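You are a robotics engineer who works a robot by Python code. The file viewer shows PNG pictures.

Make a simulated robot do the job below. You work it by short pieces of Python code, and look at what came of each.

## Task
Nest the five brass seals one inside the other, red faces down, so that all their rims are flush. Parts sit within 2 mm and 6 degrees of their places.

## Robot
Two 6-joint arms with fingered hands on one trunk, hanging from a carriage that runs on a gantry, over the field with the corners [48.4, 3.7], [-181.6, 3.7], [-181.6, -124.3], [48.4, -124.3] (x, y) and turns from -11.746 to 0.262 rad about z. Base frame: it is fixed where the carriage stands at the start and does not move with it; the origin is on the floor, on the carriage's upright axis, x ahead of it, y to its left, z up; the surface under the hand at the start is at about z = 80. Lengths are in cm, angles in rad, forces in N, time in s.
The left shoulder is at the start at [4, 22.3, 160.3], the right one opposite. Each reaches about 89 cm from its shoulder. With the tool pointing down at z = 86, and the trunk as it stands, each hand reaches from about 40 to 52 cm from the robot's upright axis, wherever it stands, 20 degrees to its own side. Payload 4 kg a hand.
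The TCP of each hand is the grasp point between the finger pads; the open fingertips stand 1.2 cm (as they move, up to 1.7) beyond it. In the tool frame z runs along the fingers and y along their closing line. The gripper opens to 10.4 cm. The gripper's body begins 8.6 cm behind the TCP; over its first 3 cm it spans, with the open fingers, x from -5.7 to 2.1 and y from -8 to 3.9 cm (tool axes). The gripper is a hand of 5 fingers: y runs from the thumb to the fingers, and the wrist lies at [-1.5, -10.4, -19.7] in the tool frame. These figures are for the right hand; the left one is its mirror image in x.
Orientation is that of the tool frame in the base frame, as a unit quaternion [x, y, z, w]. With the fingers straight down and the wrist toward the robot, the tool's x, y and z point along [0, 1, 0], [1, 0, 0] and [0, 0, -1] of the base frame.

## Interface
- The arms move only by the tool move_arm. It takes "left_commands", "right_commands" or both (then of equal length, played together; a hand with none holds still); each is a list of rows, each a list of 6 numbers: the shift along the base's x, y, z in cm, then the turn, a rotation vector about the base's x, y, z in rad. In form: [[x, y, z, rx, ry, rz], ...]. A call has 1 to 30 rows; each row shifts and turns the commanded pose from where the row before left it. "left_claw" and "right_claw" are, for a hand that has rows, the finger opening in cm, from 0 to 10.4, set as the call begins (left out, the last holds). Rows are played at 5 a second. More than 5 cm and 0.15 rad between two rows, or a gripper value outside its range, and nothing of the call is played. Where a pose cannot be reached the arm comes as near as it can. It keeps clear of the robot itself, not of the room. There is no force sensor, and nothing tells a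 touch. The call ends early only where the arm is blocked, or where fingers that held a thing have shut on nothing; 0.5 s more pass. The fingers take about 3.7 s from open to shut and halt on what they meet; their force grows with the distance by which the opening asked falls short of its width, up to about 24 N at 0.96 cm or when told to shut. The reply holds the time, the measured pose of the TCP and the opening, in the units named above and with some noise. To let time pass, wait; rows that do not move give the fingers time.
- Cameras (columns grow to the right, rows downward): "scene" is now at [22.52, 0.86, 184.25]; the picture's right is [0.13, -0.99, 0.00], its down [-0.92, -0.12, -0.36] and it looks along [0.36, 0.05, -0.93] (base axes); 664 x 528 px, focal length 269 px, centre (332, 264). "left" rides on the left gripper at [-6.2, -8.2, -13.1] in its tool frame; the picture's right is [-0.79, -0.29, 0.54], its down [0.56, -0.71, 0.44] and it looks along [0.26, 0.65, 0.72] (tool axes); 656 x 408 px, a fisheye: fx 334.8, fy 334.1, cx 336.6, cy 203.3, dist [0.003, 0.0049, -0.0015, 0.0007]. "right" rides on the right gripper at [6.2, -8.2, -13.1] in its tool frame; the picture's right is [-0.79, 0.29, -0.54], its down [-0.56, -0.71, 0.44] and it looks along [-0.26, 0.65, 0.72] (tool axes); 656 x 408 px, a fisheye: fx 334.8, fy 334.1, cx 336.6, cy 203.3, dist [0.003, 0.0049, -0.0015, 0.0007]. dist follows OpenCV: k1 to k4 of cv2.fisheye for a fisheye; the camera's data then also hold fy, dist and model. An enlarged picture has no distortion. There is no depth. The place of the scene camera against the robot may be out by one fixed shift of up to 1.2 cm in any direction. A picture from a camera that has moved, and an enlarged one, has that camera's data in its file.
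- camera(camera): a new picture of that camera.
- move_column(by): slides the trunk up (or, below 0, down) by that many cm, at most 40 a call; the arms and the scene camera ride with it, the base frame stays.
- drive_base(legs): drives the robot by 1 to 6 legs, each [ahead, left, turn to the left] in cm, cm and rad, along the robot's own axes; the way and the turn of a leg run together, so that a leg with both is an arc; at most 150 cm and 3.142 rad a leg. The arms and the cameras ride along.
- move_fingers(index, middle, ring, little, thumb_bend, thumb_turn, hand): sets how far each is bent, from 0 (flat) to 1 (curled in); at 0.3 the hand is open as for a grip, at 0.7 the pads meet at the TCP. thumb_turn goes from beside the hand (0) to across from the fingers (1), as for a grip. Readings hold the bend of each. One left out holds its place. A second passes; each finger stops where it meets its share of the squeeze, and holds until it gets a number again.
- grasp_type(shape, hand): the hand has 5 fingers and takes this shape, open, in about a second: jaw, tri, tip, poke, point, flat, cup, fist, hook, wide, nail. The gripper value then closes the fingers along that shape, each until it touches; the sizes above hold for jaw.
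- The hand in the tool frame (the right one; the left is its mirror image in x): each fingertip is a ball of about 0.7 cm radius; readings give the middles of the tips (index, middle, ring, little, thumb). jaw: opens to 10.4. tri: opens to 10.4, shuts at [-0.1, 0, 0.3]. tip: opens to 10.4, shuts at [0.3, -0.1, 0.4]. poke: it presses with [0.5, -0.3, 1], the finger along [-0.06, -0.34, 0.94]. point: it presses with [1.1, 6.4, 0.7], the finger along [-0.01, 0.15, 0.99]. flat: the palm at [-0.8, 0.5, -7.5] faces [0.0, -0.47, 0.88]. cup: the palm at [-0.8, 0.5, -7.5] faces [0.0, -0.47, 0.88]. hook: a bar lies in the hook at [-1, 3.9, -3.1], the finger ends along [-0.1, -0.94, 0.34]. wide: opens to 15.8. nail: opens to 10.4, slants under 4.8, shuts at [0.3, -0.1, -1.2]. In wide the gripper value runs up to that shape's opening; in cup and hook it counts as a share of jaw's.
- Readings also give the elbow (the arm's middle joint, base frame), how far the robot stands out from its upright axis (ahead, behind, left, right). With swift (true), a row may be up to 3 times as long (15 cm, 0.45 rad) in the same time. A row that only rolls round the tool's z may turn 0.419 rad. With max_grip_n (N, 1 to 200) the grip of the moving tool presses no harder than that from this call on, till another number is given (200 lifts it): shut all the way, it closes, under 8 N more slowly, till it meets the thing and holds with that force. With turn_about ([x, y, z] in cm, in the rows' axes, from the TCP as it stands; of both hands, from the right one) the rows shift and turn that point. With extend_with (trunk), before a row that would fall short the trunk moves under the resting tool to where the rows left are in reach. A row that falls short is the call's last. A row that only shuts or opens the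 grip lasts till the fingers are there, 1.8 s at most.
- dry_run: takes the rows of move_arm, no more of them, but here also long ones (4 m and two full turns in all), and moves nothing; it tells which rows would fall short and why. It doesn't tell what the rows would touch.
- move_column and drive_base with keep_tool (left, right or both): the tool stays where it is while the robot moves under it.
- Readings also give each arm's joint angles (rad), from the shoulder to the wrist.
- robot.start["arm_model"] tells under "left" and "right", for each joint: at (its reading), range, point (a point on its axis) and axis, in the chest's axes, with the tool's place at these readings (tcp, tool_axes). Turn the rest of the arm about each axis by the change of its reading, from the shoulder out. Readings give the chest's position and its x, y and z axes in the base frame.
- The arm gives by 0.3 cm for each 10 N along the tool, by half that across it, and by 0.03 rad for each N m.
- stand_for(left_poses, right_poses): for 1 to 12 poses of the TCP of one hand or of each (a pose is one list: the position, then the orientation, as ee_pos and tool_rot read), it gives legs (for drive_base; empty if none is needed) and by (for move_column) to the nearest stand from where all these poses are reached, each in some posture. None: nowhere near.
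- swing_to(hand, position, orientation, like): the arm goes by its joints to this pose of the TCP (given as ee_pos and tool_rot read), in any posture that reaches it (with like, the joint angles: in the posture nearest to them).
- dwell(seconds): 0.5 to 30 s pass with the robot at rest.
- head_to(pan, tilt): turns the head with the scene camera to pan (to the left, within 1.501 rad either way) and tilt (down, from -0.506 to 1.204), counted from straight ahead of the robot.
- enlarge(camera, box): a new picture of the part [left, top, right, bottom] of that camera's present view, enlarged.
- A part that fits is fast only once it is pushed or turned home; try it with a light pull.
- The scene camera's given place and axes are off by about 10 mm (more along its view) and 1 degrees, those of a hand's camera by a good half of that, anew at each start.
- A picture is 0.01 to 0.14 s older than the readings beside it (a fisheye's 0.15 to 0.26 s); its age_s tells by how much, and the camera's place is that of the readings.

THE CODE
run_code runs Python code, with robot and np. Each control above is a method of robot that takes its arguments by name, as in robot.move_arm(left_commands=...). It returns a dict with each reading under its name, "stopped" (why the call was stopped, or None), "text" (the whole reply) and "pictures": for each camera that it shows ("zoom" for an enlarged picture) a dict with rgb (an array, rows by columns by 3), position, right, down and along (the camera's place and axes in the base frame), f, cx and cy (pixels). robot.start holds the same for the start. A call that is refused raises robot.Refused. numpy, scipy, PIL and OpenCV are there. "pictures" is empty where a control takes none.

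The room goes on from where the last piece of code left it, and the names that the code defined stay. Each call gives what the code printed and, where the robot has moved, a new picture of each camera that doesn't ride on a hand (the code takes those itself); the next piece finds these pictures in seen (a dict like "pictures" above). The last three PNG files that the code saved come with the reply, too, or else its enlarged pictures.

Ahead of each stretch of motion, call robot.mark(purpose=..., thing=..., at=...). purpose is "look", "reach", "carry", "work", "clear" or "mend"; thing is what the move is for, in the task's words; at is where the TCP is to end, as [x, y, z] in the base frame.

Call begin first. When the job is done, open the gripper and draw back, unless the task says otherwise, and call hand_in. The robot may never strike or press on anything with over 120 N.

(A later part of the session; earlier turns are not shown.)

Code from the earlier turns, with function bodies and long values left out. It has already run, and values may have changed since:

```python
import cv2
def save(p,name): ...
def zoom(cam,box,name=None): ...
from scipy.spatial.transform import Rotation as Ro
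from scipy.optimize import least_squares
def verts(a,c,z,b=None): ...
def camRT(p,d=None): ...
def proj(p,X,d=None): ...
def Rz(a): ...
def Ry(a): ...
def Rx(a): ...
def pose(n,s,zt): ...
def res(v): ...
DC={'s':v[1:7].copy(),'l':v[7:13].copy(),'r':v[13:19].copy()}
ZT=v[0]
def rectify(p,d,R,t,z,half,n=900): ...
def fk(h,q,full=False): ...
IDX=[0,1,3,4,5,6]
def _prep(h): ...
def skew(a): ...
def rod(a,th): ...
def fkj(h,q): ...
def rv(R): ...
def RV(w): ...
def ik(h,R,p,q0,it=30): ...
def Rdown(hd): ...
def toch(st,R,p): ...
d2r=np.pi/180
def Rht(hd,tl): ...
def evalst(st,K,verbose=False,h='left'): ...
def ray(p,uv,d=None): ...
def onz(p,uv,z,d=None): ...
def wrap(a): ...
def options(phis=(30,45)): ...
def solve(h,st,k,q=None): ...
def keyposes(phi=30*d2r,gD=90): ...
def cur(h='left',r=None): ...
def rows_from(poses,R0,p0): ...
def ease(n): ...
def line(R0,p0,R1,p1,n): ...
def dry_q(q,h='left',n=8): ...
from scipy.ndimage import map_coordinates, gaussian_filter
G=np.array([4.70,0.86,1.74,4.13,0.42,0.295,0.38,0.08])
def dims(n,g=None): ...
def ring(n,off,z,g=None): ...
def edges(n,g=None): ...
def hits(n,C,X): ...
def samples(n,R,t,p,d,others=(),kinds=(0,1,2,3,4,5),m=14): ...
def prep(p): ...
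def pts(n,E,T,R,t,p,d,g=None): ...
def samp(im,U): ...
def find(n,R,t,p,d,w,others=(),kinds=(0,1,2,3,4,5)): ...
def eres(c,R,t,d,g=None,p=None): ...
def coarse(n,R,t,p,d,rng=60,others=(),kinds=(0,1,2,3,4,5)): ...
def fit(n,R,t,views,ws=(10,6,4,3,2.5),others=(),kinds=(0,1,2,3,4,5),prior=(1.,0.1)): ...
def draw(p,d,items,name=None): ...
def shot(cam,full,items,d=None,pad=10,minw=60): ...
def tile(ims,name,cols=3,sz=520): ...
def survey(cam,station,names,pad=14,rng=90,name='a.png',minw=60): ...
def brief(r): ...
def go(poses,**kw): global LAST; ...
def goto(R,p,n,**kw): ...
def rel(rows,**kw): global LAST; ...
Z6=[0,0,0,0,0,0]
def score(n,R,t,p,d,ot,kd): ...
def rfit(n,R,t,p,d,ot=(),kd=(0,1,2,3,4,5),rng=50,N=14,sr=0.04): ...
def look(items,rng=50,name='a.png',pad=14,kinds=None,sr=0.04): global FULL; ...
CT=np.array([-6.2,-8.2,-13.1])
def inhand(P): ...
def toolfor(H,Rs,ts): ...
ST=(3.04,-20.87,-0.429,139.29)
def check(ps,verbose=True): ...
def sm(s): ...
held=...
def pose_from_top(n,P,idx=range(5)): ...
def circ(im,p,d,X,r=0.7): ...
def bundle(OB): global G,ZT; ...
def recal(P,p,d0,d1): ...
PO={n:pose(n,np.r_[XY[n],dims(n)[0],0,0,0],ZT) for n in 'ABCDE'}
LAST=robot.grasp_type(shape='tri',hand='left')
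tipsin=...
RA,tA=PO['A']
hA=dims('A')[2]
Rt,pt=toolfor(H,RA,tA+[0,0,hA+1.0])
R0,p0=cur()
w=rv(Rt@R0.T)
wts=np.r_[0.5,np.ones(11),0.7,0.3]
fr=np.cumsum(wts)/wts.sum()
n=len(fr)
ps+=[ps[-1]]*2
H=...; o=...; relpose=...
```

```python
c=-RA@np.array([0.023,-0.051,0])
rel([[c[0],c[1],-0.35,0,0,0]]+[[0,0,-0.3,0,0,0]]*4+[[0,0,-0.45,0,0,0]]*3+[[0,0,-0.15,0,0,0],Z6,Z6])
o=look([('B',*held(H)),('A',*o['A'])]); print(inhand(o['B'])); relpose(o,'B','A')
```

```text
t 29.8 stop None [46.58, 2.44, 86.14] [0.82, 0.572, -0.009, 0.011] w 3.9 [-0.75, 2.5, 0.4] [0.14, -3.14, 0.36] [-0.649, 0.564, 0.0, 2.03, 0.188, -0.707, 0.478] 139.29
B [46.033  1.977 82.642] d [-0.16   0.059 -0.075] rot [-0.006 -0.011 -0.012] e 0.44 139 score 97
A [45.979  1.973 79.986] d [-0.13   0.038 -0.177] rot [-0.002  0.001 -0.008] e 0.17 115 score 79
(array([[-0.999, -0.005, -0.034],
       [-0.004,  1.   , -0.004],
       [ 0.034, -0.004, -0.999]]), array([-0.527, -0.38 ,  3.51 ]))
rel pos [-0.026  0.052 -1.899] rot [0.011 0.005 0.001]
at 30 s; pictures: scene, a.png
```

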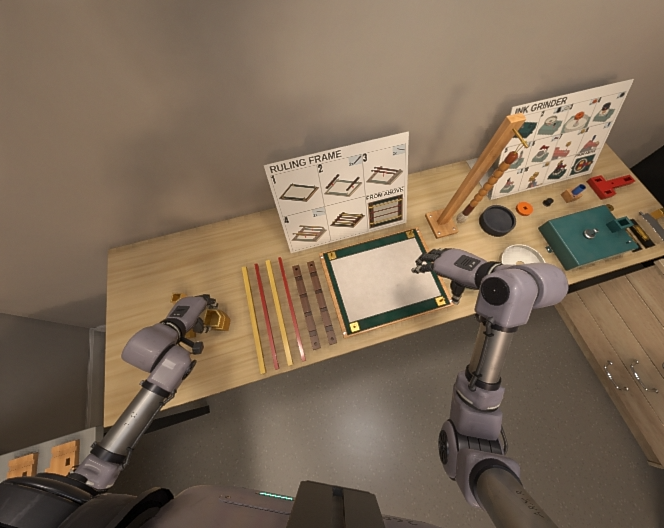

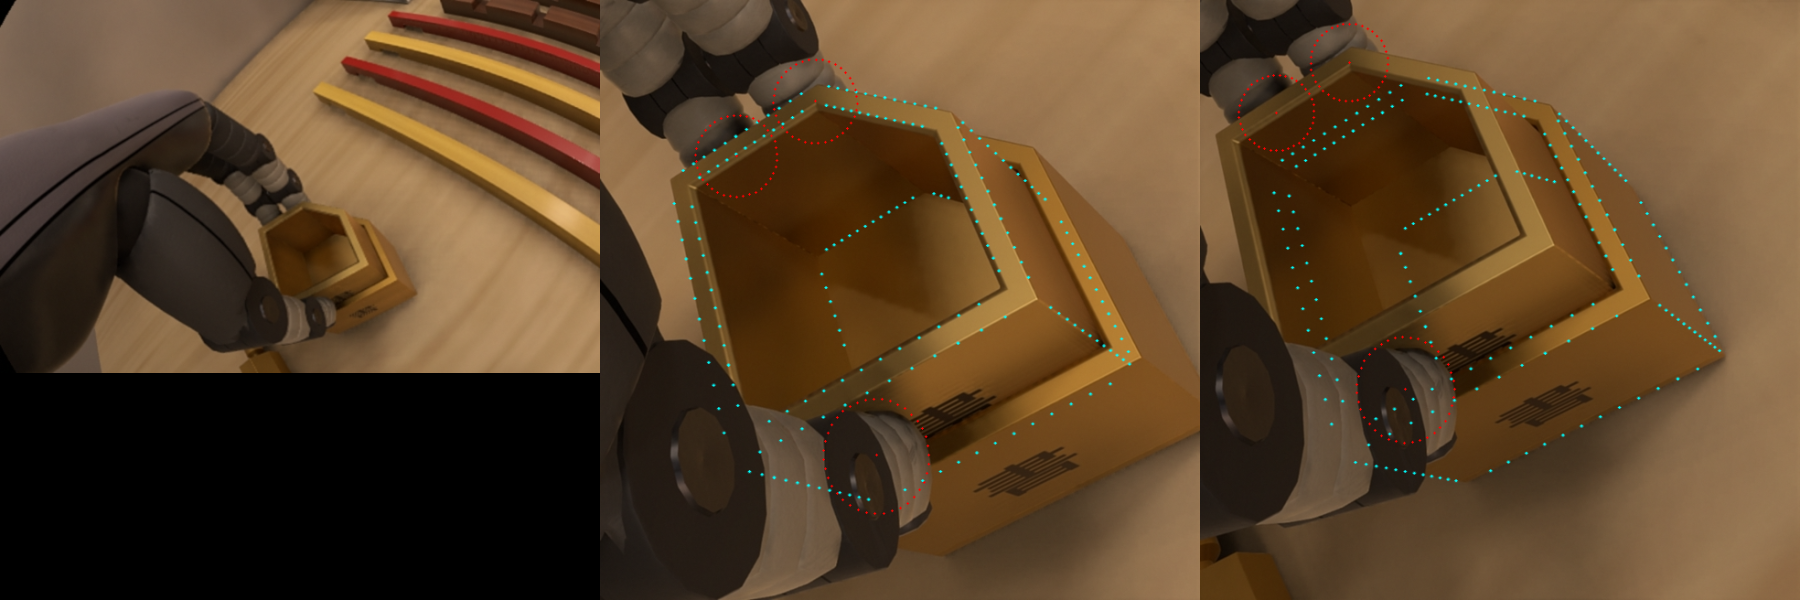

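```python
robot.mark(purpose='clear',thing='second-largest brass seal',at=[46.6,2.4,85.9])
rel([[0,0,-0.25,0,0,0]]+[Z6]*5,left_claw=5.6)
Ra,ta=o['A']
o=look([('A',Ra,ta),('B',Ra,ta+[0,0,G[4]])],kinds={'A':(0,1,2,3,5),'B':(0,3,4)},rng=12,sr=0.01) if False else None
full=robot.camera(camera='left')['pictures']['left']; p=shot('left',full,[('A',Ra,ta)],DC['l']); 
sc,Ra,ta,c,e=rfit('A',Ra,ta,p,DC['l'],(),(0,1,2,3,5),12,sr=0.01); sc2,Rb,tb,c2,e2=rfit('B',Ra,ta+[0,0,G[4]],p,DC['l'],(),(0,3,4),12,sr=0.01)
print(ta,rv(Ra),sc,sc2); relpose({'A':(Ra,ta),'B':(Rb,tb)},'B','A'); save(p,'a.png')
```

```text
t 31.4 stop None [46.67, 2.46, 85.89] [0.821, 0.571, -0.009, 0.011] w 5.66 [-0.94, 3.51, 0.33] [0.02, -3.64, 0.38] [-0.648, 0.559, 0.0, 2.019, 0.188, -0.7, 0.469] 139.29
[46.125  1.961 80.058] [ 0.002 -0.    -1.931] 122.85846475656255 113.6226747996188
rel pos [-0.018 -0.022 -4.17 ] rot [-0.003  0.001 -0.004]
at 31 s; pictures: scene, a.png
```

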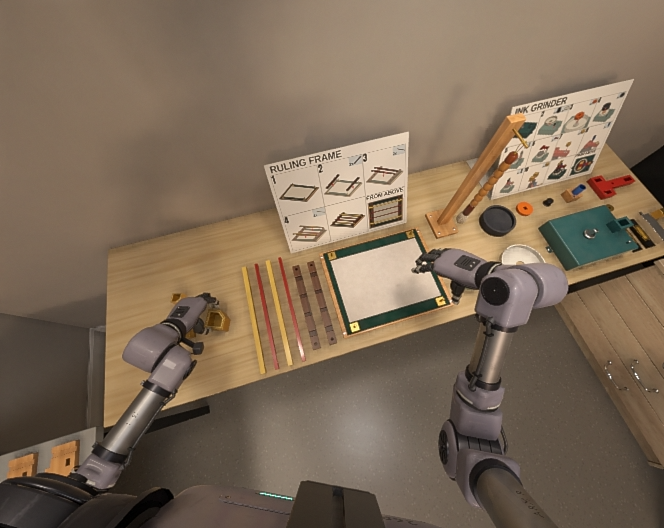

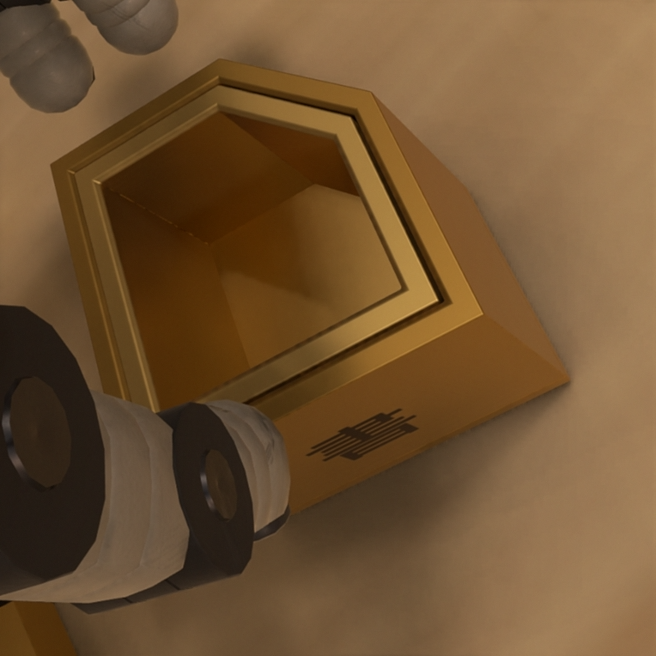

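```python
PO['A']=(Rz(-1.929),np.array([46.05,1.96,ZT])); PO['B']=(PO['A'][0],PO['A'][1]+[0,0,G[4]])
def lying_grasp(P,phi,mid_local,tip_tool):
    Rl=np.array([[-np.sin(phi),0,np.cos(phi)],[0,1,0],[-np.cos(phi),0,-np.sin(phi)]]).T
    R=P[0]@Rl; return R,P[0]@np.array(mid_local)+P[1]-R@np.array(tip_tool)
phi=29*d2r
Rg,pg=lying_grasp(PO['C'],phi,[-0.92,0,3.18],[1.0,-0.25,0.44]); print(pg)
R0,p0=cur(); n=17; w=rv(Rg@R0.T); pe=pg+[0,0,0.4]; ps=[]
for i in range(n):
    s=(i+1)/n; f_=sm((s-0.05)/0.75); p=p0+(pe-p0)*f_; p[2]=p0[2]+3.0*sm(s/0.25)+(pe[2]-p0[2]-3.0)*sm((s-0.5)/0.5)
    ps.append((RV(w*f_)@R0,p))
ps+=[ps[-1]]*2; print(np.array([p for R,p in ps])[8:])
if check(ps):
    robot.mark(purpose='reach',thing='middle brass seal',at=list(map(float,pg)))
    go(ps)
    o=look([('C',*PO['C'])]); print(tipsin(o['C']))
```

```text
[34.991 18.564 81.874]
[[38.454 13.788 88.824]
 [37.258 15.438 88.345]
 [36.25  16.828 87.51 ]
 [35.496 17.867 86.448]
 [35.066 18.461 85.29 ]
 [34.991 18.564 84.164]
 [34.991 18.564 83.2  ]
 [34.991 18.564 82.527]
 [34.991 18.564 82.274]
 [34.991 18.564 82.274]
 [34.991 18.564 82.274]]
qmin [-2.114  0.559  0.     1.375 -0.425 -0.705  0.389] qmax [-0.648  2.079  0.     2.086  1.175  1.175  1.583] step [0.321 0.305 0.    0.181 0.591 0.285 0.592] end [-2.114  2.079  0.     1.375  1.175  1.175  0.389]
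max row 2.3312769723863505 0.09459925474326271 19
left hand would fall short: row 6, 7, 8, 9, 10 (row 6: the arm can't take that pose from this posture; short by 0.6 cm and 0.017 rad; another posture of the arm reaches the last pose; with extend_with the robot looks for a place from which the rows are in reach)
at 31 s; pictures: scene
```

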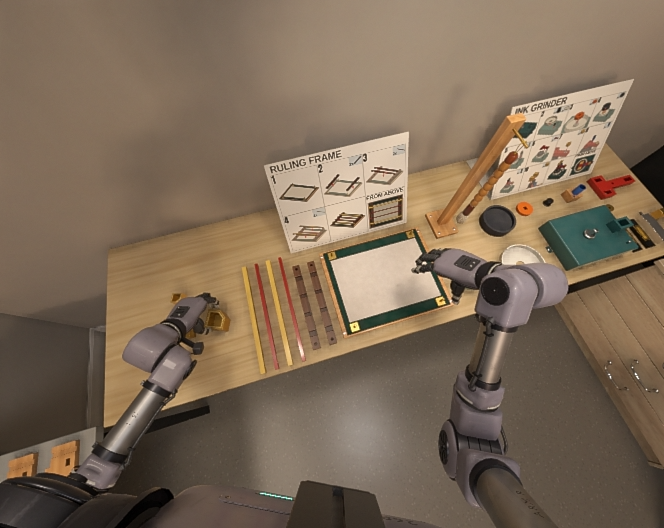

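```python
from scipy.ndimage import gaussian_filter1d
def qof(R,p,seed):
    q,e,sv,_=ik('left',*toch(ST,R,p),seed,80); assert e<0.05,e; return q
def wfk(q):
    R,p,_,_=fkj('left',q); B=Rz(ST[2]); U,_,V=np.linalg.svd(B@R); return U@V,B@p+[ST[0],ST[1],ST[3]]
def jpath(Q,speeds,sig=0.9,rot=0.13,jv=0.24):
    D=[Q[0]];T=[0]
    for a,b,v_ in zip(Q[:-1],Q[1:],speeds):
        for s in np.linspace(0,1,41)[1:]:
            q=a+(b-a)*s; (R0,p0),(R1,p1)=wfk(D[-1]),wfk(q)
            T.append(T[-1]+max(np.linalg.norm(p1-p0)/v_,np.linalg.norm(rv(R1@R0.T))/rot,np.abs(q-D[-1]).max()/jv)); D.append(q)
    D=np.array(D); tt=np.arange(-4*sig,T[-1]+4*sig,0.05); X=gaussian_filter1d(np.array([np.interp(tt,T,D[:,j]) for j in range(7)]).T,sig/0.05,axis=0,mode='nearest')
    n=int(np.ceil(T[-1]+2*sig)); ts=np.linspace(-sig,T[-1]+sig,n+1)[1:]
    Y=np.array([np.interp(ts,tt,X[:,j]) for j in range(7)]).T; Y[-1]=Q[-1]
    return [wfk(q) for q in Y]
def show(ps,H=None,n=None):
    T=np.array(LAST['left_fingertips'])[[0,1,4]]
    for R,p in ps:
        s=''
        if H is not None:
            V=(np.r_[ring(n,0,0),ring(n,0,dims(n)[2])]@H[0].T+H[1])@R.T+p; s='obj %.1f'%V[:,2].min()
        print(p,'z',R[:,2],'tips %.1f cam %.1f'%((T@R.T+p)[:,2].min()-.7,(R@CT+p)[2]),s)
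qs=qof(*cur(),LAST['left_joint angles']); qC=qof(Rg,pe,[-0.77,1.13,0,1.31,2.43,-0.96,-1.5])
Q=[qs,qof(R0,p0+[0,0,2.0],qs),qof(Rg,pe+[0,0,4.0],qC),qC]; print(np.array(Q))
ps=jpath(Q,[1.2,2.5,1.2]); ps+=[ps[-1]]*2; show(ps); ok=check(ps)
```

```text
[[-0.652  0.561  0.     2.024  0.187 -0.7    0.474]
 [-0.686  0.623  0.     2.084  0.174 -0.723  0.552]
 [-0.929  1.305  0.     1.426  2.666 -0.874 -1.559]
 [-0.722  1.093  0.     1.326  2.343 -0.981 -1.428]]
[46.664  2.5   86.321] z [-0.003 -0.028 -1.   ] tips 85.2 cam 99.5 
[46.515  2.634 86.814] z [-0.011 -0.026 -1.   ] tips 85.7 cam 100.1 
[45.924  3.088 86.666] z [-0.039 -0.017 -0.999] tips 85.5 cam 100.2 
[44.792  3.983 85.584] z [-0.093 -0.001 -0.996] tips 84.2 cam 99.6 
[43.35   5.129 84.171] z [-0.155  0.018 -0.988] tips 82.5 cam 98.6 
[41.776  6.372 82.837] z [-0.219  0.035 -0.975] tips 81.0 cam 97.8 
[40.111  7.679 81.67 ] z [-0.28   0.05  -0.959] tips 79.6 cam 97.1 
[38.365  9.048 80.697] z [-0.341  0.061 -0.938] tips 78.4 cam 96.5 
[36.549 10.479 79.948] z [-0.399  0.068 -0.915] tips 77.5 cam 96.0 
[34.678 11.974 79.468] z [-0.454  0.068 -0.888] tips 76.9 cam 95.8 
[32.812 13.52  79.334] z [-0.507  0.058 -0.86 ] tips 76.6 cam 95.8 
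[31.15  15.021 79.646] z [-0.55   0.035 -0.834] tips 76.9 cam 96.2 
[30.032 16.298 80.418] z [-0.577 -0.005 -0.817] tips 77.8 cam 96.8 
[29.716 17.243 81.54 ] z [-0.581 -0.058 -0.812] tips 79.1 cam 97.7 
[30.302 17.868 82.868] z [-0.56  -0.12  -0.819] tips 80.6 cam 98.6 
[31.708 18.243 84.215] z [-0.515 -0.18  -0.838] tips 82.3 cam 99.5 
[33.445 18.489 85.204] z [-0.46  -0.226 -0.859] tips 83.5 cam 100.0 
[34.644 18.725 85.338] z [-0.42  -0.251 -0.872] tips 83.8 cam 99.9 
[35.026 18.877 84.612] z [-0.406 -0.258 -0.877] tips 83.1 cam 99.1 
[35.05  18.837 83.576] z [-0.406 -0.259 -0.877] tips 82.1 cam 98.0 
[35.016 18.688 82.744] z [-0.408 -0.258 -0.876] tips 81.3 cam 97.2 
[34.991 18.564 82.274] z [-0.41  -0.258 -0.875] tips 80.8 cam 96.7 
[34.991 18.564 82.274] z [-0.41  -0.258 -0.875] tips 80.8 cam 96.7 
[34.991 18.564 82.274] z [-0.41  -0.258 -0.875] tips 80.8 cam 96.7 
qmin [-0.906  0.559  0.     1.326  0.186 -0.981 -1.505] qmax [-0.648  1.259  0.     2.061  2.569 -0.7    0.507] step [0.053 0.063 0.    0.061 0.23  0.028 0.195] end [-0.722  1.093  0.     1.326  2.343 -0.981 -1.428]
max row 2.4426073840733 0.09046219240366088 24
every row is in reach
at 31 s; pictures: scene
```

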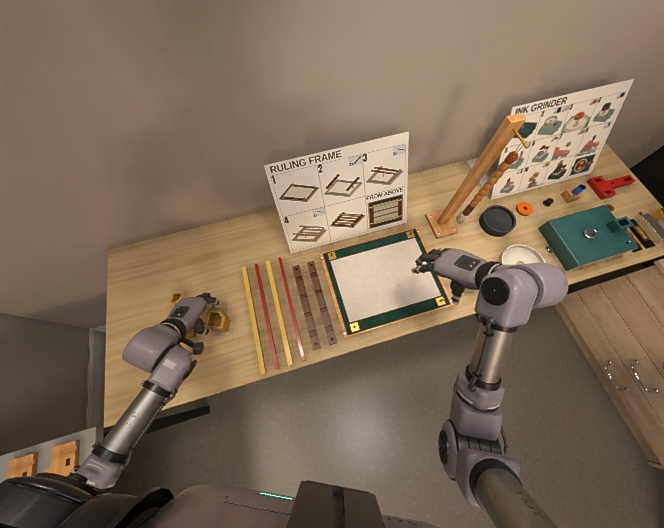

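```python
from scipy.sparse import lil_matrix
LO=np.array([-1.02,-0.11,0.25,-2.72,-1.93,-2.85]); HI=np.array([2.8,2.4,2.42,2.72,-0.4,2.85])
def opt(ref,qe,wr,wp=None,ws=10,wa=25):
    n=len(ref); qs=qof(*cur(),LAST['left_joint angles']); wp=np.ones(n)*3 if wp is None else wp
    X0=np.array([qs+(qe-qs)*sm((i+1)/n) for i in range(n-1)])[:,IDX]
    def full_(x): q=np.zeros(7); q[IDX]=x; return q
    def res(v):
        X=v.reshape(-1,6); A=np.r_[[qs[IDX]],X,[qe[IDX]]]; out=[]
        for i,x in enumerate(X):
            R,p=wfk(full_(x))
            out.append(np.r_[(p-ref[i][1])*wp[i],rv(R@ref[i][0].T)*wr[i],40*(np.maximum(LO-x,0)+np.maximum(x-HI,0)),ws*(A[i+1]-A[i]),wa*(A[i+2]-2*A[i+1]+A[i])])
        return np.r_[np.concatenate(out),ws*(A[-1]-A[-2])]
    sp=lil_matrix((24*(n-1)+6,6*(n-1)))
    for i in range(n-1): sp[24*i:24*i+24,max(0,6*i-6):min(6*(n-1),6*i+12)]=1
    sp[-6:,-6:]=1
    f=least_squares(res,X0.ravel(),jac_sparsity=sp,max_nfev=150)
    return [wfk(full_(x)) for x in f.x.reshape(-1,6)]+[ref[-1]]
n=19; ref=[]; wr=[]
for i in range(n):
    s=(i+1)/n; f_=sm((s-0.08)/0.74); p=p0+(pe-p0)*f_; p[2]=p0[2]+2.0*sm(s/0.2)+(pe[2]-p0[2]-2.0)*sm((s-0.6)/0.4)
    ref.append((RV(w*f_)@R0,p)); wr.append(40 if (s>0.8 or s<0.1) else 3)
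ps=opt(ref,qC,wr); ps+=[ps[-1]]*2; show(ps); ok=check(ps)
```

```text
[46.749  2.502 86.271] z [-0.04  -0.045 -0.998] tips 85.1 cam 99.9 
[46.642  2.535 86.974] z [-0.089 -0.051 -0.995] tips 85.6 cam 101.0 
[46.34   2.932 87.592] z [-0.149 -0.037 -0.988] tips 86.1 cam 102.1 
[45.729  3.764 87.843] z [-0.219 -0.012 -0.976] tips 86.1 cam 102.9 
[44.887  4.922 87.874] z [-0.294  0.014 -0.956] tips 85.8 cam 103.4 
[43.881  6.313 87.863] z [-0.368  0.036 -0.929] tips 85.6 cam 103.8 
[42.745  7.881 87.857] z [-0.436  0.051 -0.898] tips 85.4 cam 104.1 
[41.528  9.56  87.858] z [-0.497  0.056 -0.866] tips 85.2 cam 104.3 
[40.281 11.277 87.867] z [-0.547  0.05  -0.836] tips 85.2 cam 104.4 
[39.056 12.964 87.881] z [-0.584  0.032 -0.811] tips 85.2 cam 104.3 
[37.908 14.547 87.879] z [-0.607  0.004 -0.795] tips 85.2 cam 104.1 
[36.892 15.952 87.731] z [-0.613 -0.034 -0.789] tips 85.2 cam 103.8 
[36.037 17.126 87.214] z [-0.597 -0.085 -0.798] tips 84.9 cam 103.0 
[35.408 17.991 86.346] z [-0.56  -0.14  -0.816] tips 84.3 cam 101.8 
[35.074 18.462 85.245] z [-0.507 -0.193 -0.84 ] tips 83.4 cam 100.3 
[35.112 18.483 84.077] z [-0.449 -0.236 -0.862] tips 82.4 cam 98.8 
[35.022 18.542 83.201] z [-0.418 -0.254 -0.872] tips 81.7 cam 97.7 
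[34.973 18.567 82.601] z [-0.408 -0.258 -0.876] tips 81.1 cam 97.1 
[34.991 18.564 82.274] z [-0.41  -0.258 -0.875] tips 80.8 cam 96.7 
[34.991 18.564 82.274] z [-0.41  -0.258 -0.875] tips 80.8 cam 96.7 
[34.991 18.564 82.274] z [-0.41  -0.258 -0.875] tips 80.8 cam 96.7 
qmin [-0.796  0.559  0.     1.326  0.188 -0.981 -1.436] qmax [-0.648  1.301  0.     2.069  2.388 -0.7    0.469] step [0.02  0.102 0.    0.074 0.182 0.03  0.158] end [-0.722  1.093  0.     1.326  2.343 -0.981 -1.428]
max row 2.122613001856643 0.11041289495327601 21
every row is in reach
at 31 s; pictures: scene
```

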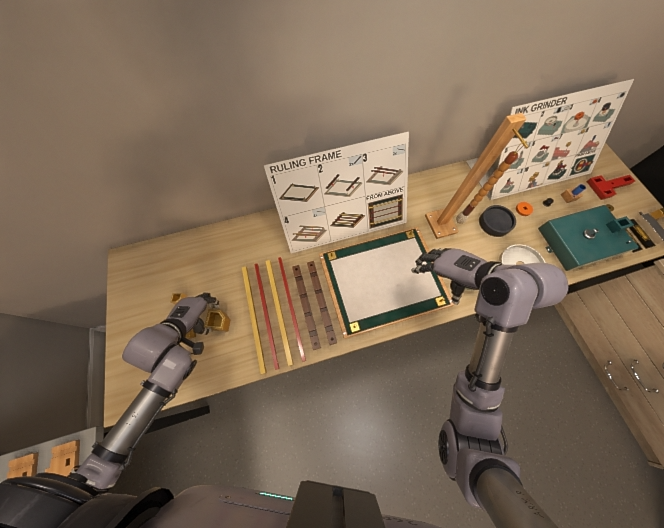

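```python
n=19; ref=[]; wr=[]
for i in range(n):
    s=(i+1)/n; f_=sm((s-0.08)/0.72); p=p0+(pe-p0)*f_; p[2]=p0[2]+3.0*sm(s/0.22)+(pe[2]-p0[2]-3.0)*sm((s-0.58)/0.42)
    ref.append((RV(w*f_)@R0,p)); wr.append(40 if (s>0.8 or s<0.1) else 3)
ps=opt(ref,qC,wr); ps+=[ps[-1]]*2
if check(ps):
    robot.mark(purpose='reach',thing='middle brass seal',at=list(map(float,pg)))
    go(ps)
    o=look([('C',*PO['C'])]); print(tipsin(o['C']))
```

```text
qmin [-0.804  0.559  0.     1.326  0.188 -0.981 -1.437] qmax [-0.648  1.329  0.     2.092  2.393 -0.7    0.469] step [0.022 0.116 0.    0.077 0.184 0.028 0.161] end [-0.722  1.093  0.     1.326  2.343 -0.981 -1.428]
max row 2.1811640893257564 0.1229818435221826 21
every row is in reach
t 35.7 stop None [34.96, 18.67, 82.17] [0.931, 0.267, -0.24, 0.07] w 5.63 [-0.94, 3.51, 0.33] [0.02, -3.64, 0.38] [-0.717, 1.091, 0.0, 1.321, 2.337, -0.988, -1.426] 139.29
C [32.679 17.594 81.929] d [-0.047  0.158  0.005] rot [ 0.009 -0.011 -0.   ] e 0.26 130 score 79
[[ 0.401  3.809  1.522]
 [-0.577  3.816  3.174]
 [-0.148 -3.337  2.342]]
at 36 s; pictures: scene, a.png
```

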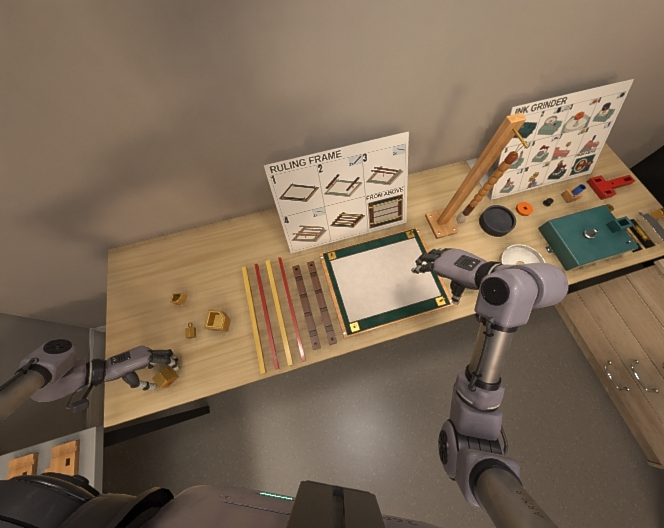

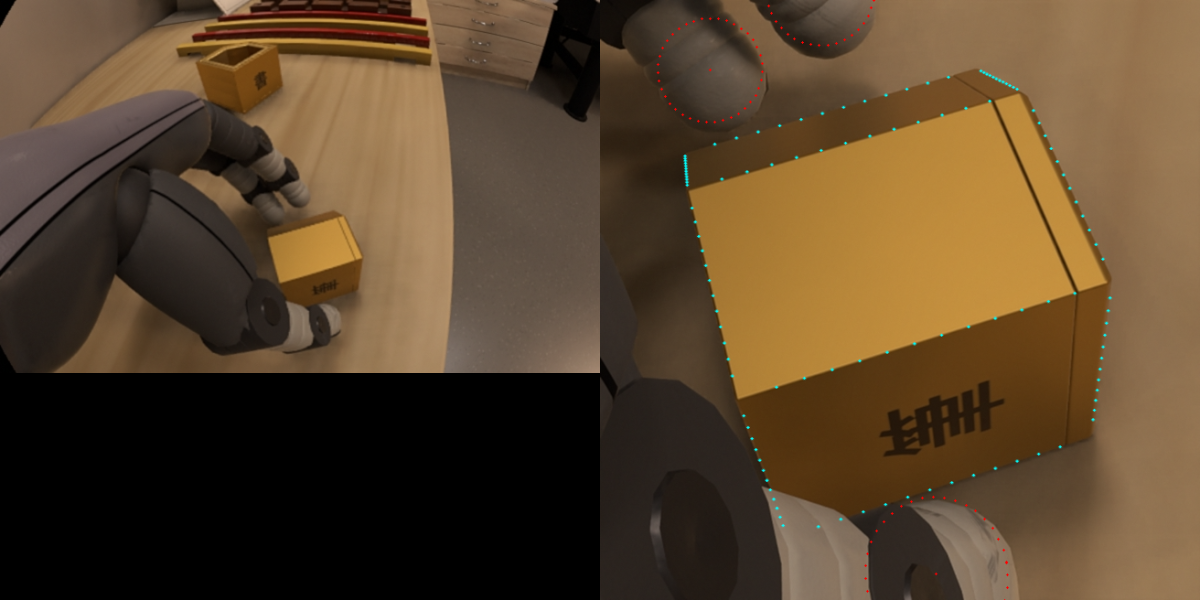

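```python
c=o['C'][0]@np.array([-0.42,0,0.04])
rel([[*c,0,0,0]]+[Z6]*6,left_claw=0,max_grip_n=16)
o=look([('C',*o['C'])]); print(tipsin(o['C'])); H=inhand(o['C']); print(H)
```

```text
t 37.6 stop None [34.97, 18.55, 81.69] [0.93, 0.267, -0.242, 0.068] w 3.3 [-0.69, 2.16, 0.35] [0.03, -2.59, 0.35] [-0.693, 1.07, 0.0, 1.306, 2.306, -1.002, -1.417] 139.29
C [32.678 17.511 81.849] d [-0.    -0.083 -0.079] rot [-0.002  0.     0.001] e 0.23 109 score 66
[[-0.156  2.498  1.712]
 [-1.033  2.551  3.18 ]
 [-0.504 -2.251  2.35 ]]
(array([[-0.498,  0.001,  0.867],
       [-0.002,  1.   , -0.003],
       [-0.867, -0.003, -0.498]]), array([-2.256, -0.334,  1.076]))
at 38 s; pictures: scene, a.png
```

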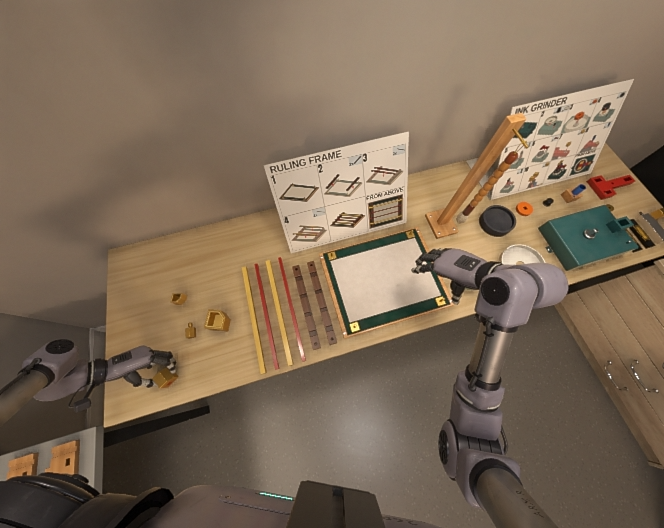

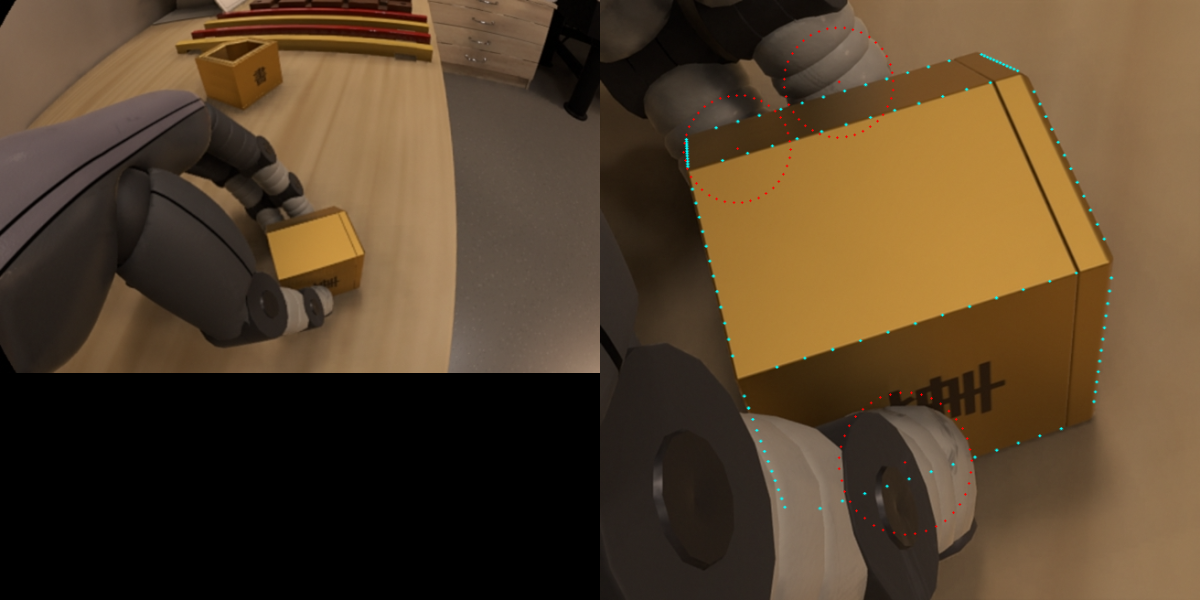

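```python
RA,tA=PO['A']
Rt,pt=toolfor(H,RA,tA+[0,0,hA+0.9]); R0,p0=cur(); w=rv(Rt@R0.T); print(np.linalg.norm(w),pt)
qP=qof(Rt,pt,[-0.5,-0.06,0,1.64,-1.48,-0.87,0.56]); print(qP)
n=28; ref=[]; wr=[]
for i in range(n):
    s=(i+1)/n; f_=sm((s-0.1)/0.85); p=p0+(pt-p0)*f_; p[2]=p0[2]+(pt[2]+2.0-p0[2])*sm(s/0.45)-2.0*sm((s-0.7)/0.3)
    ref.append((RV(w*f_)@R0,p)); wr.append(60 if (s>0.92 or s<0.12) else 3)
ps=opt(ref,qP,wr); ps+=[ps[-1]]*2; show(ps,H,'C'); ok=check(ps)
```

```text
1.6616813556166745 [46.436  2.019 87.943]
[-0.479 -0.057  0.     1.68  -1.394 -0.849  0.473]
[34.94  18.563 81.893] z [-0.411 -0.257 -0.875] tips 80.4 cam 96.4 obj 80.1
[34.984 18.535 82.228] z [-0.415 -0.255 -0.873] tips 80.7 cam 96.7 obj 80.5
[35.111 18.427 82.733] z [-0.434 -0.242 -0.868] tips 81.1 cam 97.4 obj 81.0
[35.075 18.413 83.605] z [-0.485 -0.196 -0.853] tips 81.9 cam 98.6 obj 81.7
[35.249 18.149 84.549] z [-0.537 -0.129 -0.834] tips 82.7 cam 99.9 obj 82.6
[35.54  17.728 85.516] z [-0.579 -0.042 -0.814] tips 83.5 cam 101.3 obj 83.4
[35.921 17.18  86.49 ] z [-0.604  0.059 -0.795] tips 84.3 cam 102.6 obj 84.3
[36.381 16.519 87.429] z [-0.603  0.169 -0.78 ] tips 85.1 cam 103.8 obj 85.2
[36.908 15.76  88.285] z [-0.574  0.278 -0.77 ] tips 85.8 cam 104.9 obj 86.0
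[37.494 14.918 89.002] z [-0.519  0.377 -0.767] tips 86.5 cam 105.6 obj 86.5
[38.132 14.004 89.526] z [-0.445  0.454 -0.772] tips 87.0 cam 106.0 obj 86.8
[38.809 13.033 89.816] z [-0.36   0.503 -0.786] tips 87.3 cam 105.9 obj 86.9
[39.503 12.025 89.895] z [-0.274  0.524 -0.806] tips 87.6 cam 105.4 obj 86.8
[40.218 10.991 89.898] z [-0.192  0.522 -0.831] tips 87.7 cam 104.6 obj 86.6
[40.94   9.95  89.902] z [-0.114  0.505 -0.855] tips 87.7 cam 103.7 obj 86.5
[41.655  8.92  89.917] z [-0.041  0.483 -0.875] tips 87.9 cam 102.6 obj 86.5
[42.355  7.914 89.934] z [ 0.027  0.465 -0.885] tips 88.1 cam 101.5 obj 86.6
[43.034  6.943 89.946] z [ 0.088  0.46  -0.883] tips 88.3 cam 100.3 obj 86.7
[43.681  6.019 89.95 ] z [ 0.141  0.475 -0.868] tips 88.4 cam 99.1 obj 86.8
[44.292  5.153 89.926] z [ 0.182  0.51  -0.84 ] tips 88.5 cam 97.9 obj 86.9
[44.841  4.36  89.792] z [ 0.212  0.562 -0.8  ] tips 88.4 cam 96.6 obj 86.8
[45.323  3.654 89.545] z [ 0.234  0.621 -0.748] tips 88.2 cam 95.1 obj 86.6
[45.732  3.053 89.224] z [ 0.251  0.682 -0.687] tips 87.8 cam 93.6 obj 86.4
[46.056  2.575 88.871] z [ 0.267  0.736 -0.622] tips 87.4 cam 92.2 obj 86.1
[46.284  2.25  88.54 ] z [ 0.282  0.778 -0.561] tips 87.1 cam 90.8 obj 85.9
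[46.452  2.128 88.351] z [ 0.295  0.806 -0.514] tips 86.8 cam 89.9 obj 85.8
[46.448  2.023 88.088] z [ 0.299  0.813 -0.501] tips 86.6 cam 89.4 obj 85.6
[46.436  2.019 87.943] z [ 0.301  0.813 -0.498] tips 86.5 cam 89.1 obj 85.5
[46.436  2.019 87.943] z [ 0.301  0.813 -0.498] tips 86.5 cam 89.1 obj 85.5
[46.436  2.019 87.943] z [ 0.301  0.813 -0.498] tips 86.5 cam 89.1 obj 85.5
qmin [-0.763 -0.059  0.     1.306 -1.394 -1.198 -1.423] qmax [-0.479  1.238  0.     2.24   2.332 -0.841  0.473] step [0.038 0.142 0.    0.104 0.209 0.055 0.149] end [-0.479 -0.057  0.     1.68  -1.394 -0.849  0.473]
max row 1.2670387220476536 0.1571120387518093 30
every row is in reach
at 38 s; pictures: scene
```

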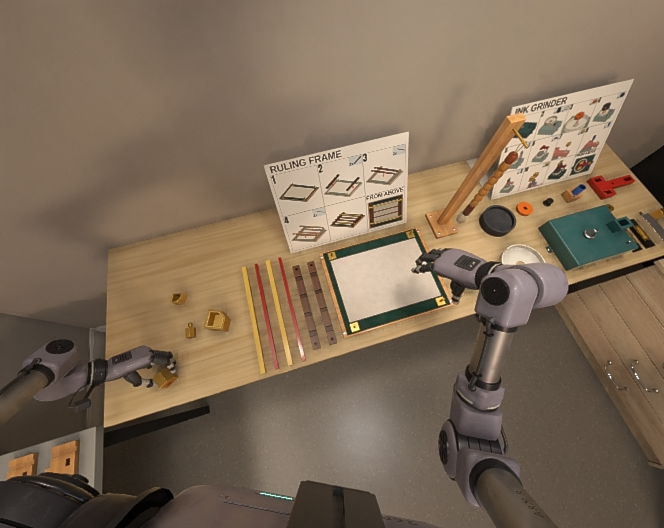

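```python
from scipy.spatial.transform import Slerp
def resamp(ps,floor=0.85,lim=0.14):
    A=[cur()]+ps; c=np.r_[0,np.cumsum([max(np.linalg.norm(rv(b[0]@a[0].T))/lim,floor) for a,b in zip(A[:-1],A[1:])])]
    ts=np.linspace(0,c[-1],int(np.ceil(c[-1]))+1)[1:]; Rs=Slerp(c,Ro.from_matrix([a[0] for a in A]))(np.minimum(ts,c[-1])).as_matrix(); P=np.array([a[1] for a in A])
    return [(R,np.array([np.interp(t,c,P[:,j]) for j in range(3)])) for R,t in zip(Rs,ts)]
ps2=resamp(ps[:-2]); ps2+=[ps2[-1]]*min(3,30-len(ps2))
if check(ps2):
    robot.mark(purpose='carry',thing='middle brass seal',at=[float(pt[0]),float(pt[1]),86.1])
    go(ps2)
    o=look([('C',*held(H)),('A',*PO['A'])],kinds={'A':(0,1,2,5)}); print(inhand(o['C'])); relpose(o,'C','A')
```

```text
qmin [-0.764 -0.059  0.     1.306 -1.394 -1.191 -1.422] qmax [-0.479  1.241  0.     2.241  2.328 -0.841  0.473] step [0.044 0.147 0.    0.123 0.236 0.061 0.176] end [-0.479 -0.057  0.     1.68  -1.394 -0.849  0.473]
max row 1.4737433932532658 0.13980919632962055 28
every row is in reach
t 43.3 stop None [46.34, 2.19, 87.99] [0.712, 0.49, 0.41, -0.289] w 3.24 [-0.69, 2.16, 0.35] [0.06, -2.66, 0.35] [-0.48, -0.056, 0.0, 1.686, -1.384, -0.85, 0.457] 139.29
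C [45.951  2.164 85.514] d [0.011 0.022 0.013] rot [-0.01  -0.006  0.009] e 0.17 89 score 49
A [45.964  2.016 80.106] d [-0.086  0.056  0.108] rot [ 0.001 -0.    -0.002] e 0.21 155 score 109
(array([[-0.492,  0.014,  0.871],
       [ 0.007,  1.   , -0.012],
       [-0.871,  0.001, -0.492]]), array([-2.232, -0.331,  1.09 ]))
rel pos [-0.14  -0.065  0.853] rot [ 0.002 -0.006  0.008]
at 43 s; pictures: scene, a.png
```

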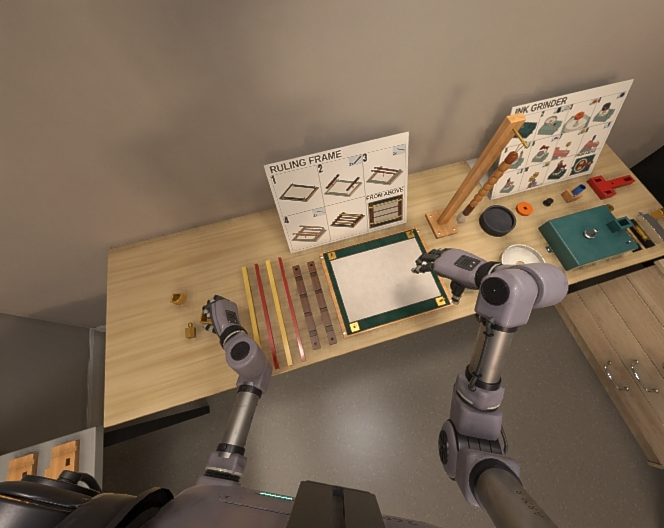

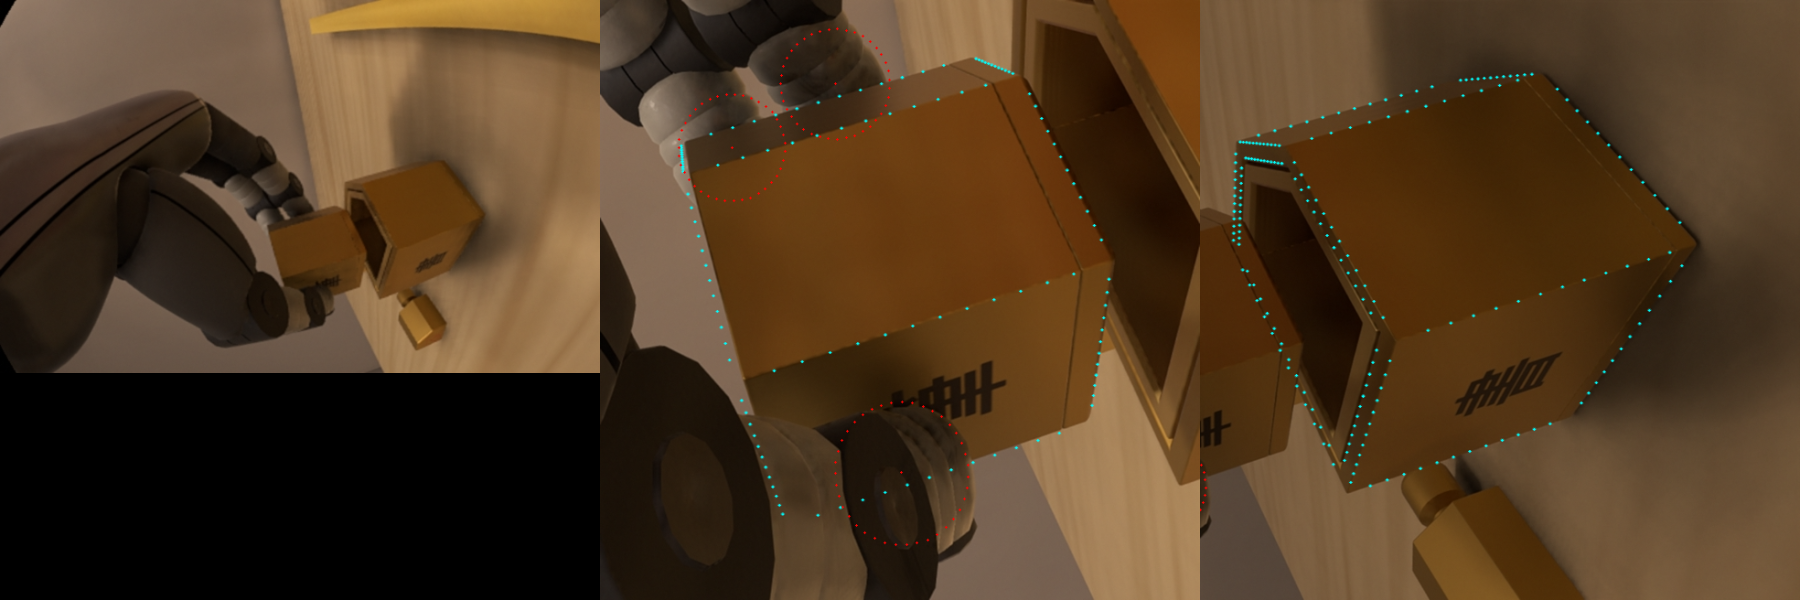

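```python
H=inhand(o['C']); c=RA@np.array([0.12,0.045,0])
rel([[c[0],c[1],-0.3,0,0,-0.009],[0,0,-0.3,0,0,0],Z6,Z6])
o=look([('C',*held(H)),('A',*o['A'])],kinds={'A':(0,1,2,5)},sr=0.015,rng=24); print(inhand(o['C'])); relpose(o,'C','A')
```

```text
t 44.2 stop None [46.34, 1.97, 87.4] [0.714, 0.489, 0.413, -0.284] w 3.22 [-0.69, 2.16, 0.35] [-0.11, -2.6, 0.32] [-0.478, -0.051, 0.0, 1.662, -1.41, -0.836, 0.497] 139.29
C [46.039  1.873 84.892] d [ 0.071 -0.064 -0.029] rot [ 0.003  0.038 -0.006] e 0.29 86 score 47
A [46.098  1.909 79.988] d [ 0.134 -0.107 -0.118] rot [0.001 0.002 0.   ] e 0.2 147 score 103
(array([[-0.482, -0.021,  0.876],
       [ 0.001,  1.   ,  0.025],
       [-0.876,  0.013, -0.482]]), array([-2.275, -0.241,  1.075]))
rel pos [ 0.047 -0.056  0.349] rot [-0.024 -0.02  -0.008]
at 44 s; pictures: scene, a.png
```

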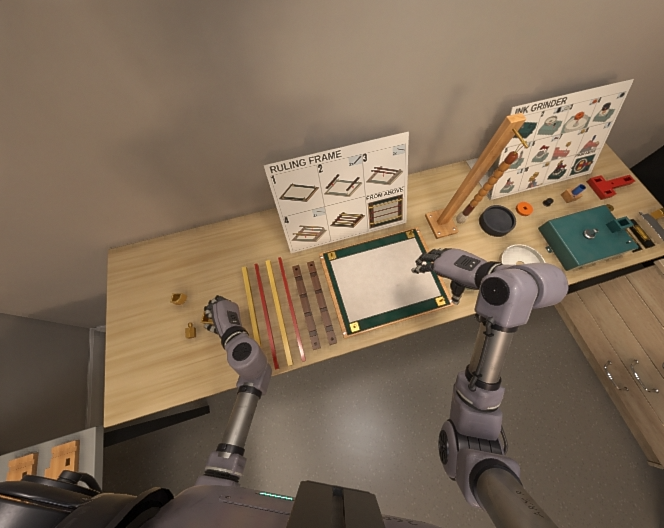

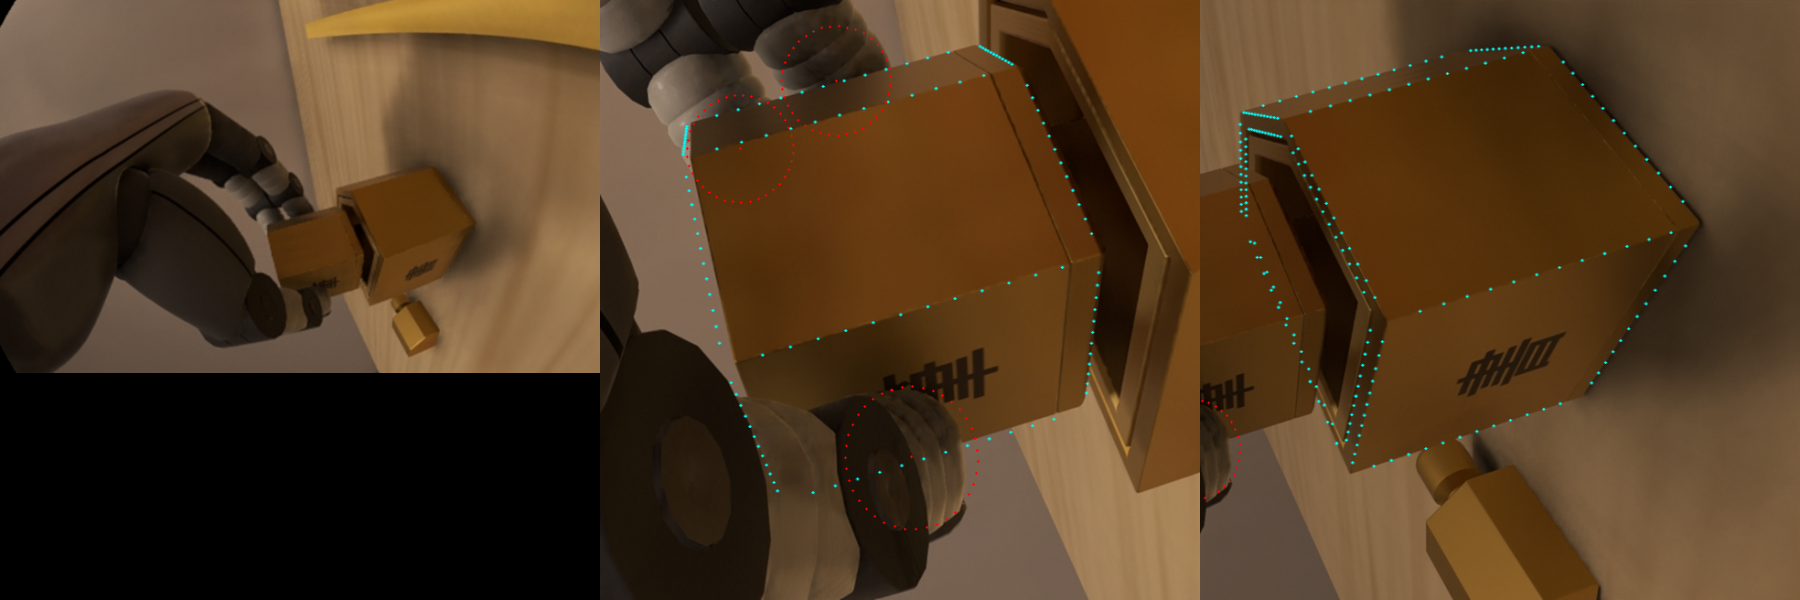

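```python
def prep(p):
    if 'sm2' not in p:
        im=p['rgb'].astype(np.float32); p['sm']=gaussian_filter(im,(1,1,0)); p['sm2']=1
        sat=(p['sm'].max(2)-p['sm'].min(2))/(p['sm'].max(2)+1)
        p['grey']=cv2.erode((sat<0.33).astype(np.uint8),np.ones((7,7)))>0
o=look([('C',*held(H)),('A',*o['A'])],kinds={'A':(0,1,2,5)},sr=0.015,rng=24); print(inhand(o['C'])); relpose(o,'C','A')
```

```text
C [46.18   1.964 84.835] d [ 0.212  0.028 -0.087] rot [ 0.009  0.025 -0.012] e 0.29 122 score 79
A [46.092  1.906 79.989] d [-0.006 -0.003  0.001] rot [-0.  0. -0.] e 0.22 149 score 104
(array([[-0.491, -0.015,  0.871],
       [-0.004,  1.   ,  0.015],
       [-0.871,  0.004, -0.491]]), array([-2.257, -0.143,  1.222]))
rel pos [-0.092  0.047  0.29 ] rot [-0.014 -0.009 -0.013]
at 44 s; pictures: a.png
```

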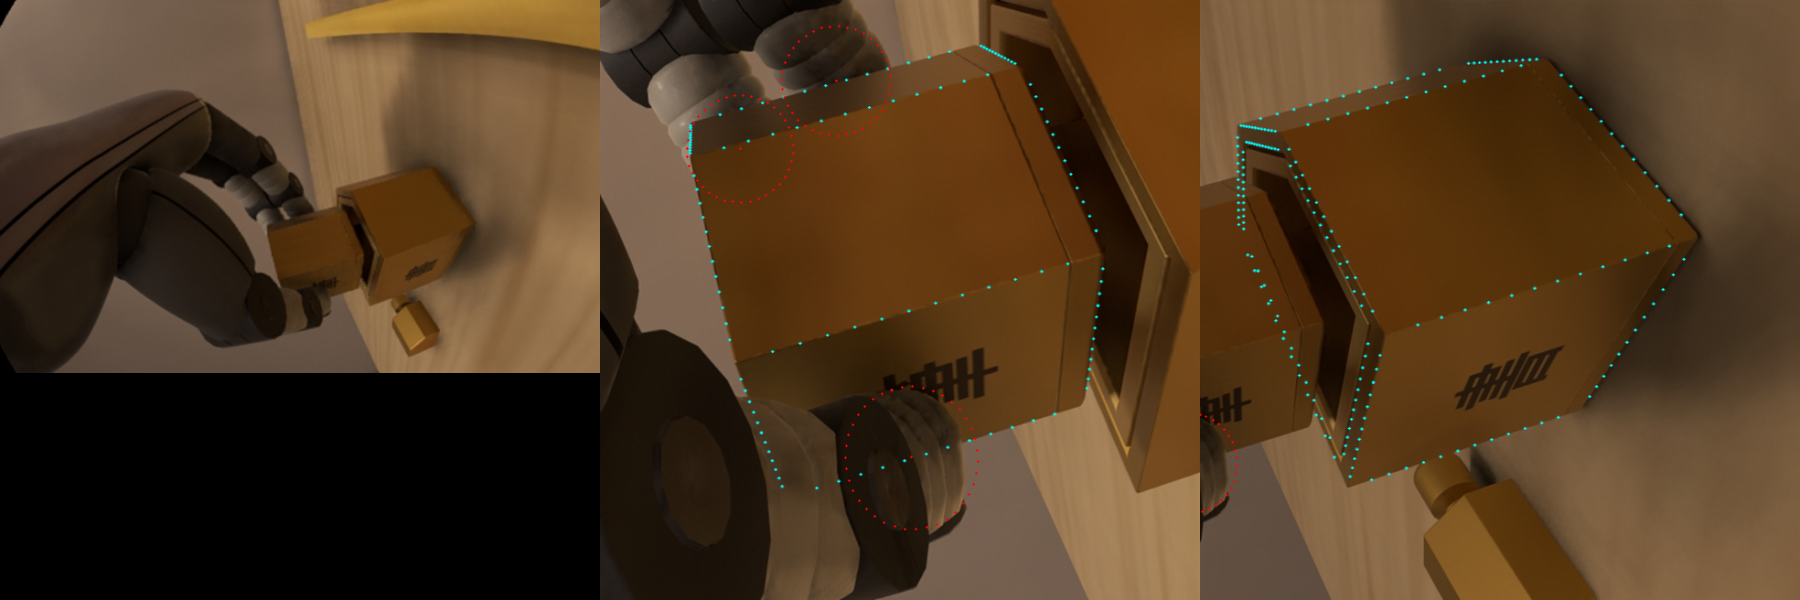

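```python
H=inhand(o['C']); c=RA@np.array([0.055,-0.055,0]); w=RA@np.array([0.008,0.007,0.005])
rel([[c[0],c[1],-0.15,*w]]+[[0,0,-0.2,0,0,0]]*5+[Z6,Z6])
o=look([('C',*held(H)),('A',*o['A'])],kinds={'A':(0,1,2,5)},sr=0.015,rng=24); print(inhand(o['C'])); relpose(o,'C','A')
```

```text
t 45.9 stop None [46.25, 1.88, 86.28] [0.71, 0.491, 0.415, -0.288] w 3.22 [-0.69, 2.16, 0.35] [-0.11, -2.6, 0.32] [-0.463, -0.049, 0.0, 1.604, -1.447, -0.843, 0.552] 139.29
C [46.066  1.972 83.706] d [-0.032  0.078 -0.008] rot [ 0.042 -0.036 -0.002] e 0.24 147 score 96
A [45.995  1.909 80.052] d [-0.097  0.003  0.063] rot [ 0.002 -0.003  0.002] e 0.2 148 score 104
(array([[-0.536, -0.   ,  0.844],
       [-0.005,  1.   , -0.003],
       [-0.844, -0.006, -0.536]]), array([-2.234, -0.201,  1.28 ]))
rel pos [-0.1    0.04  -0.902] rot [ 0.003  0.05  -0.007]
at 46 s; pictures: scene, a.png
```

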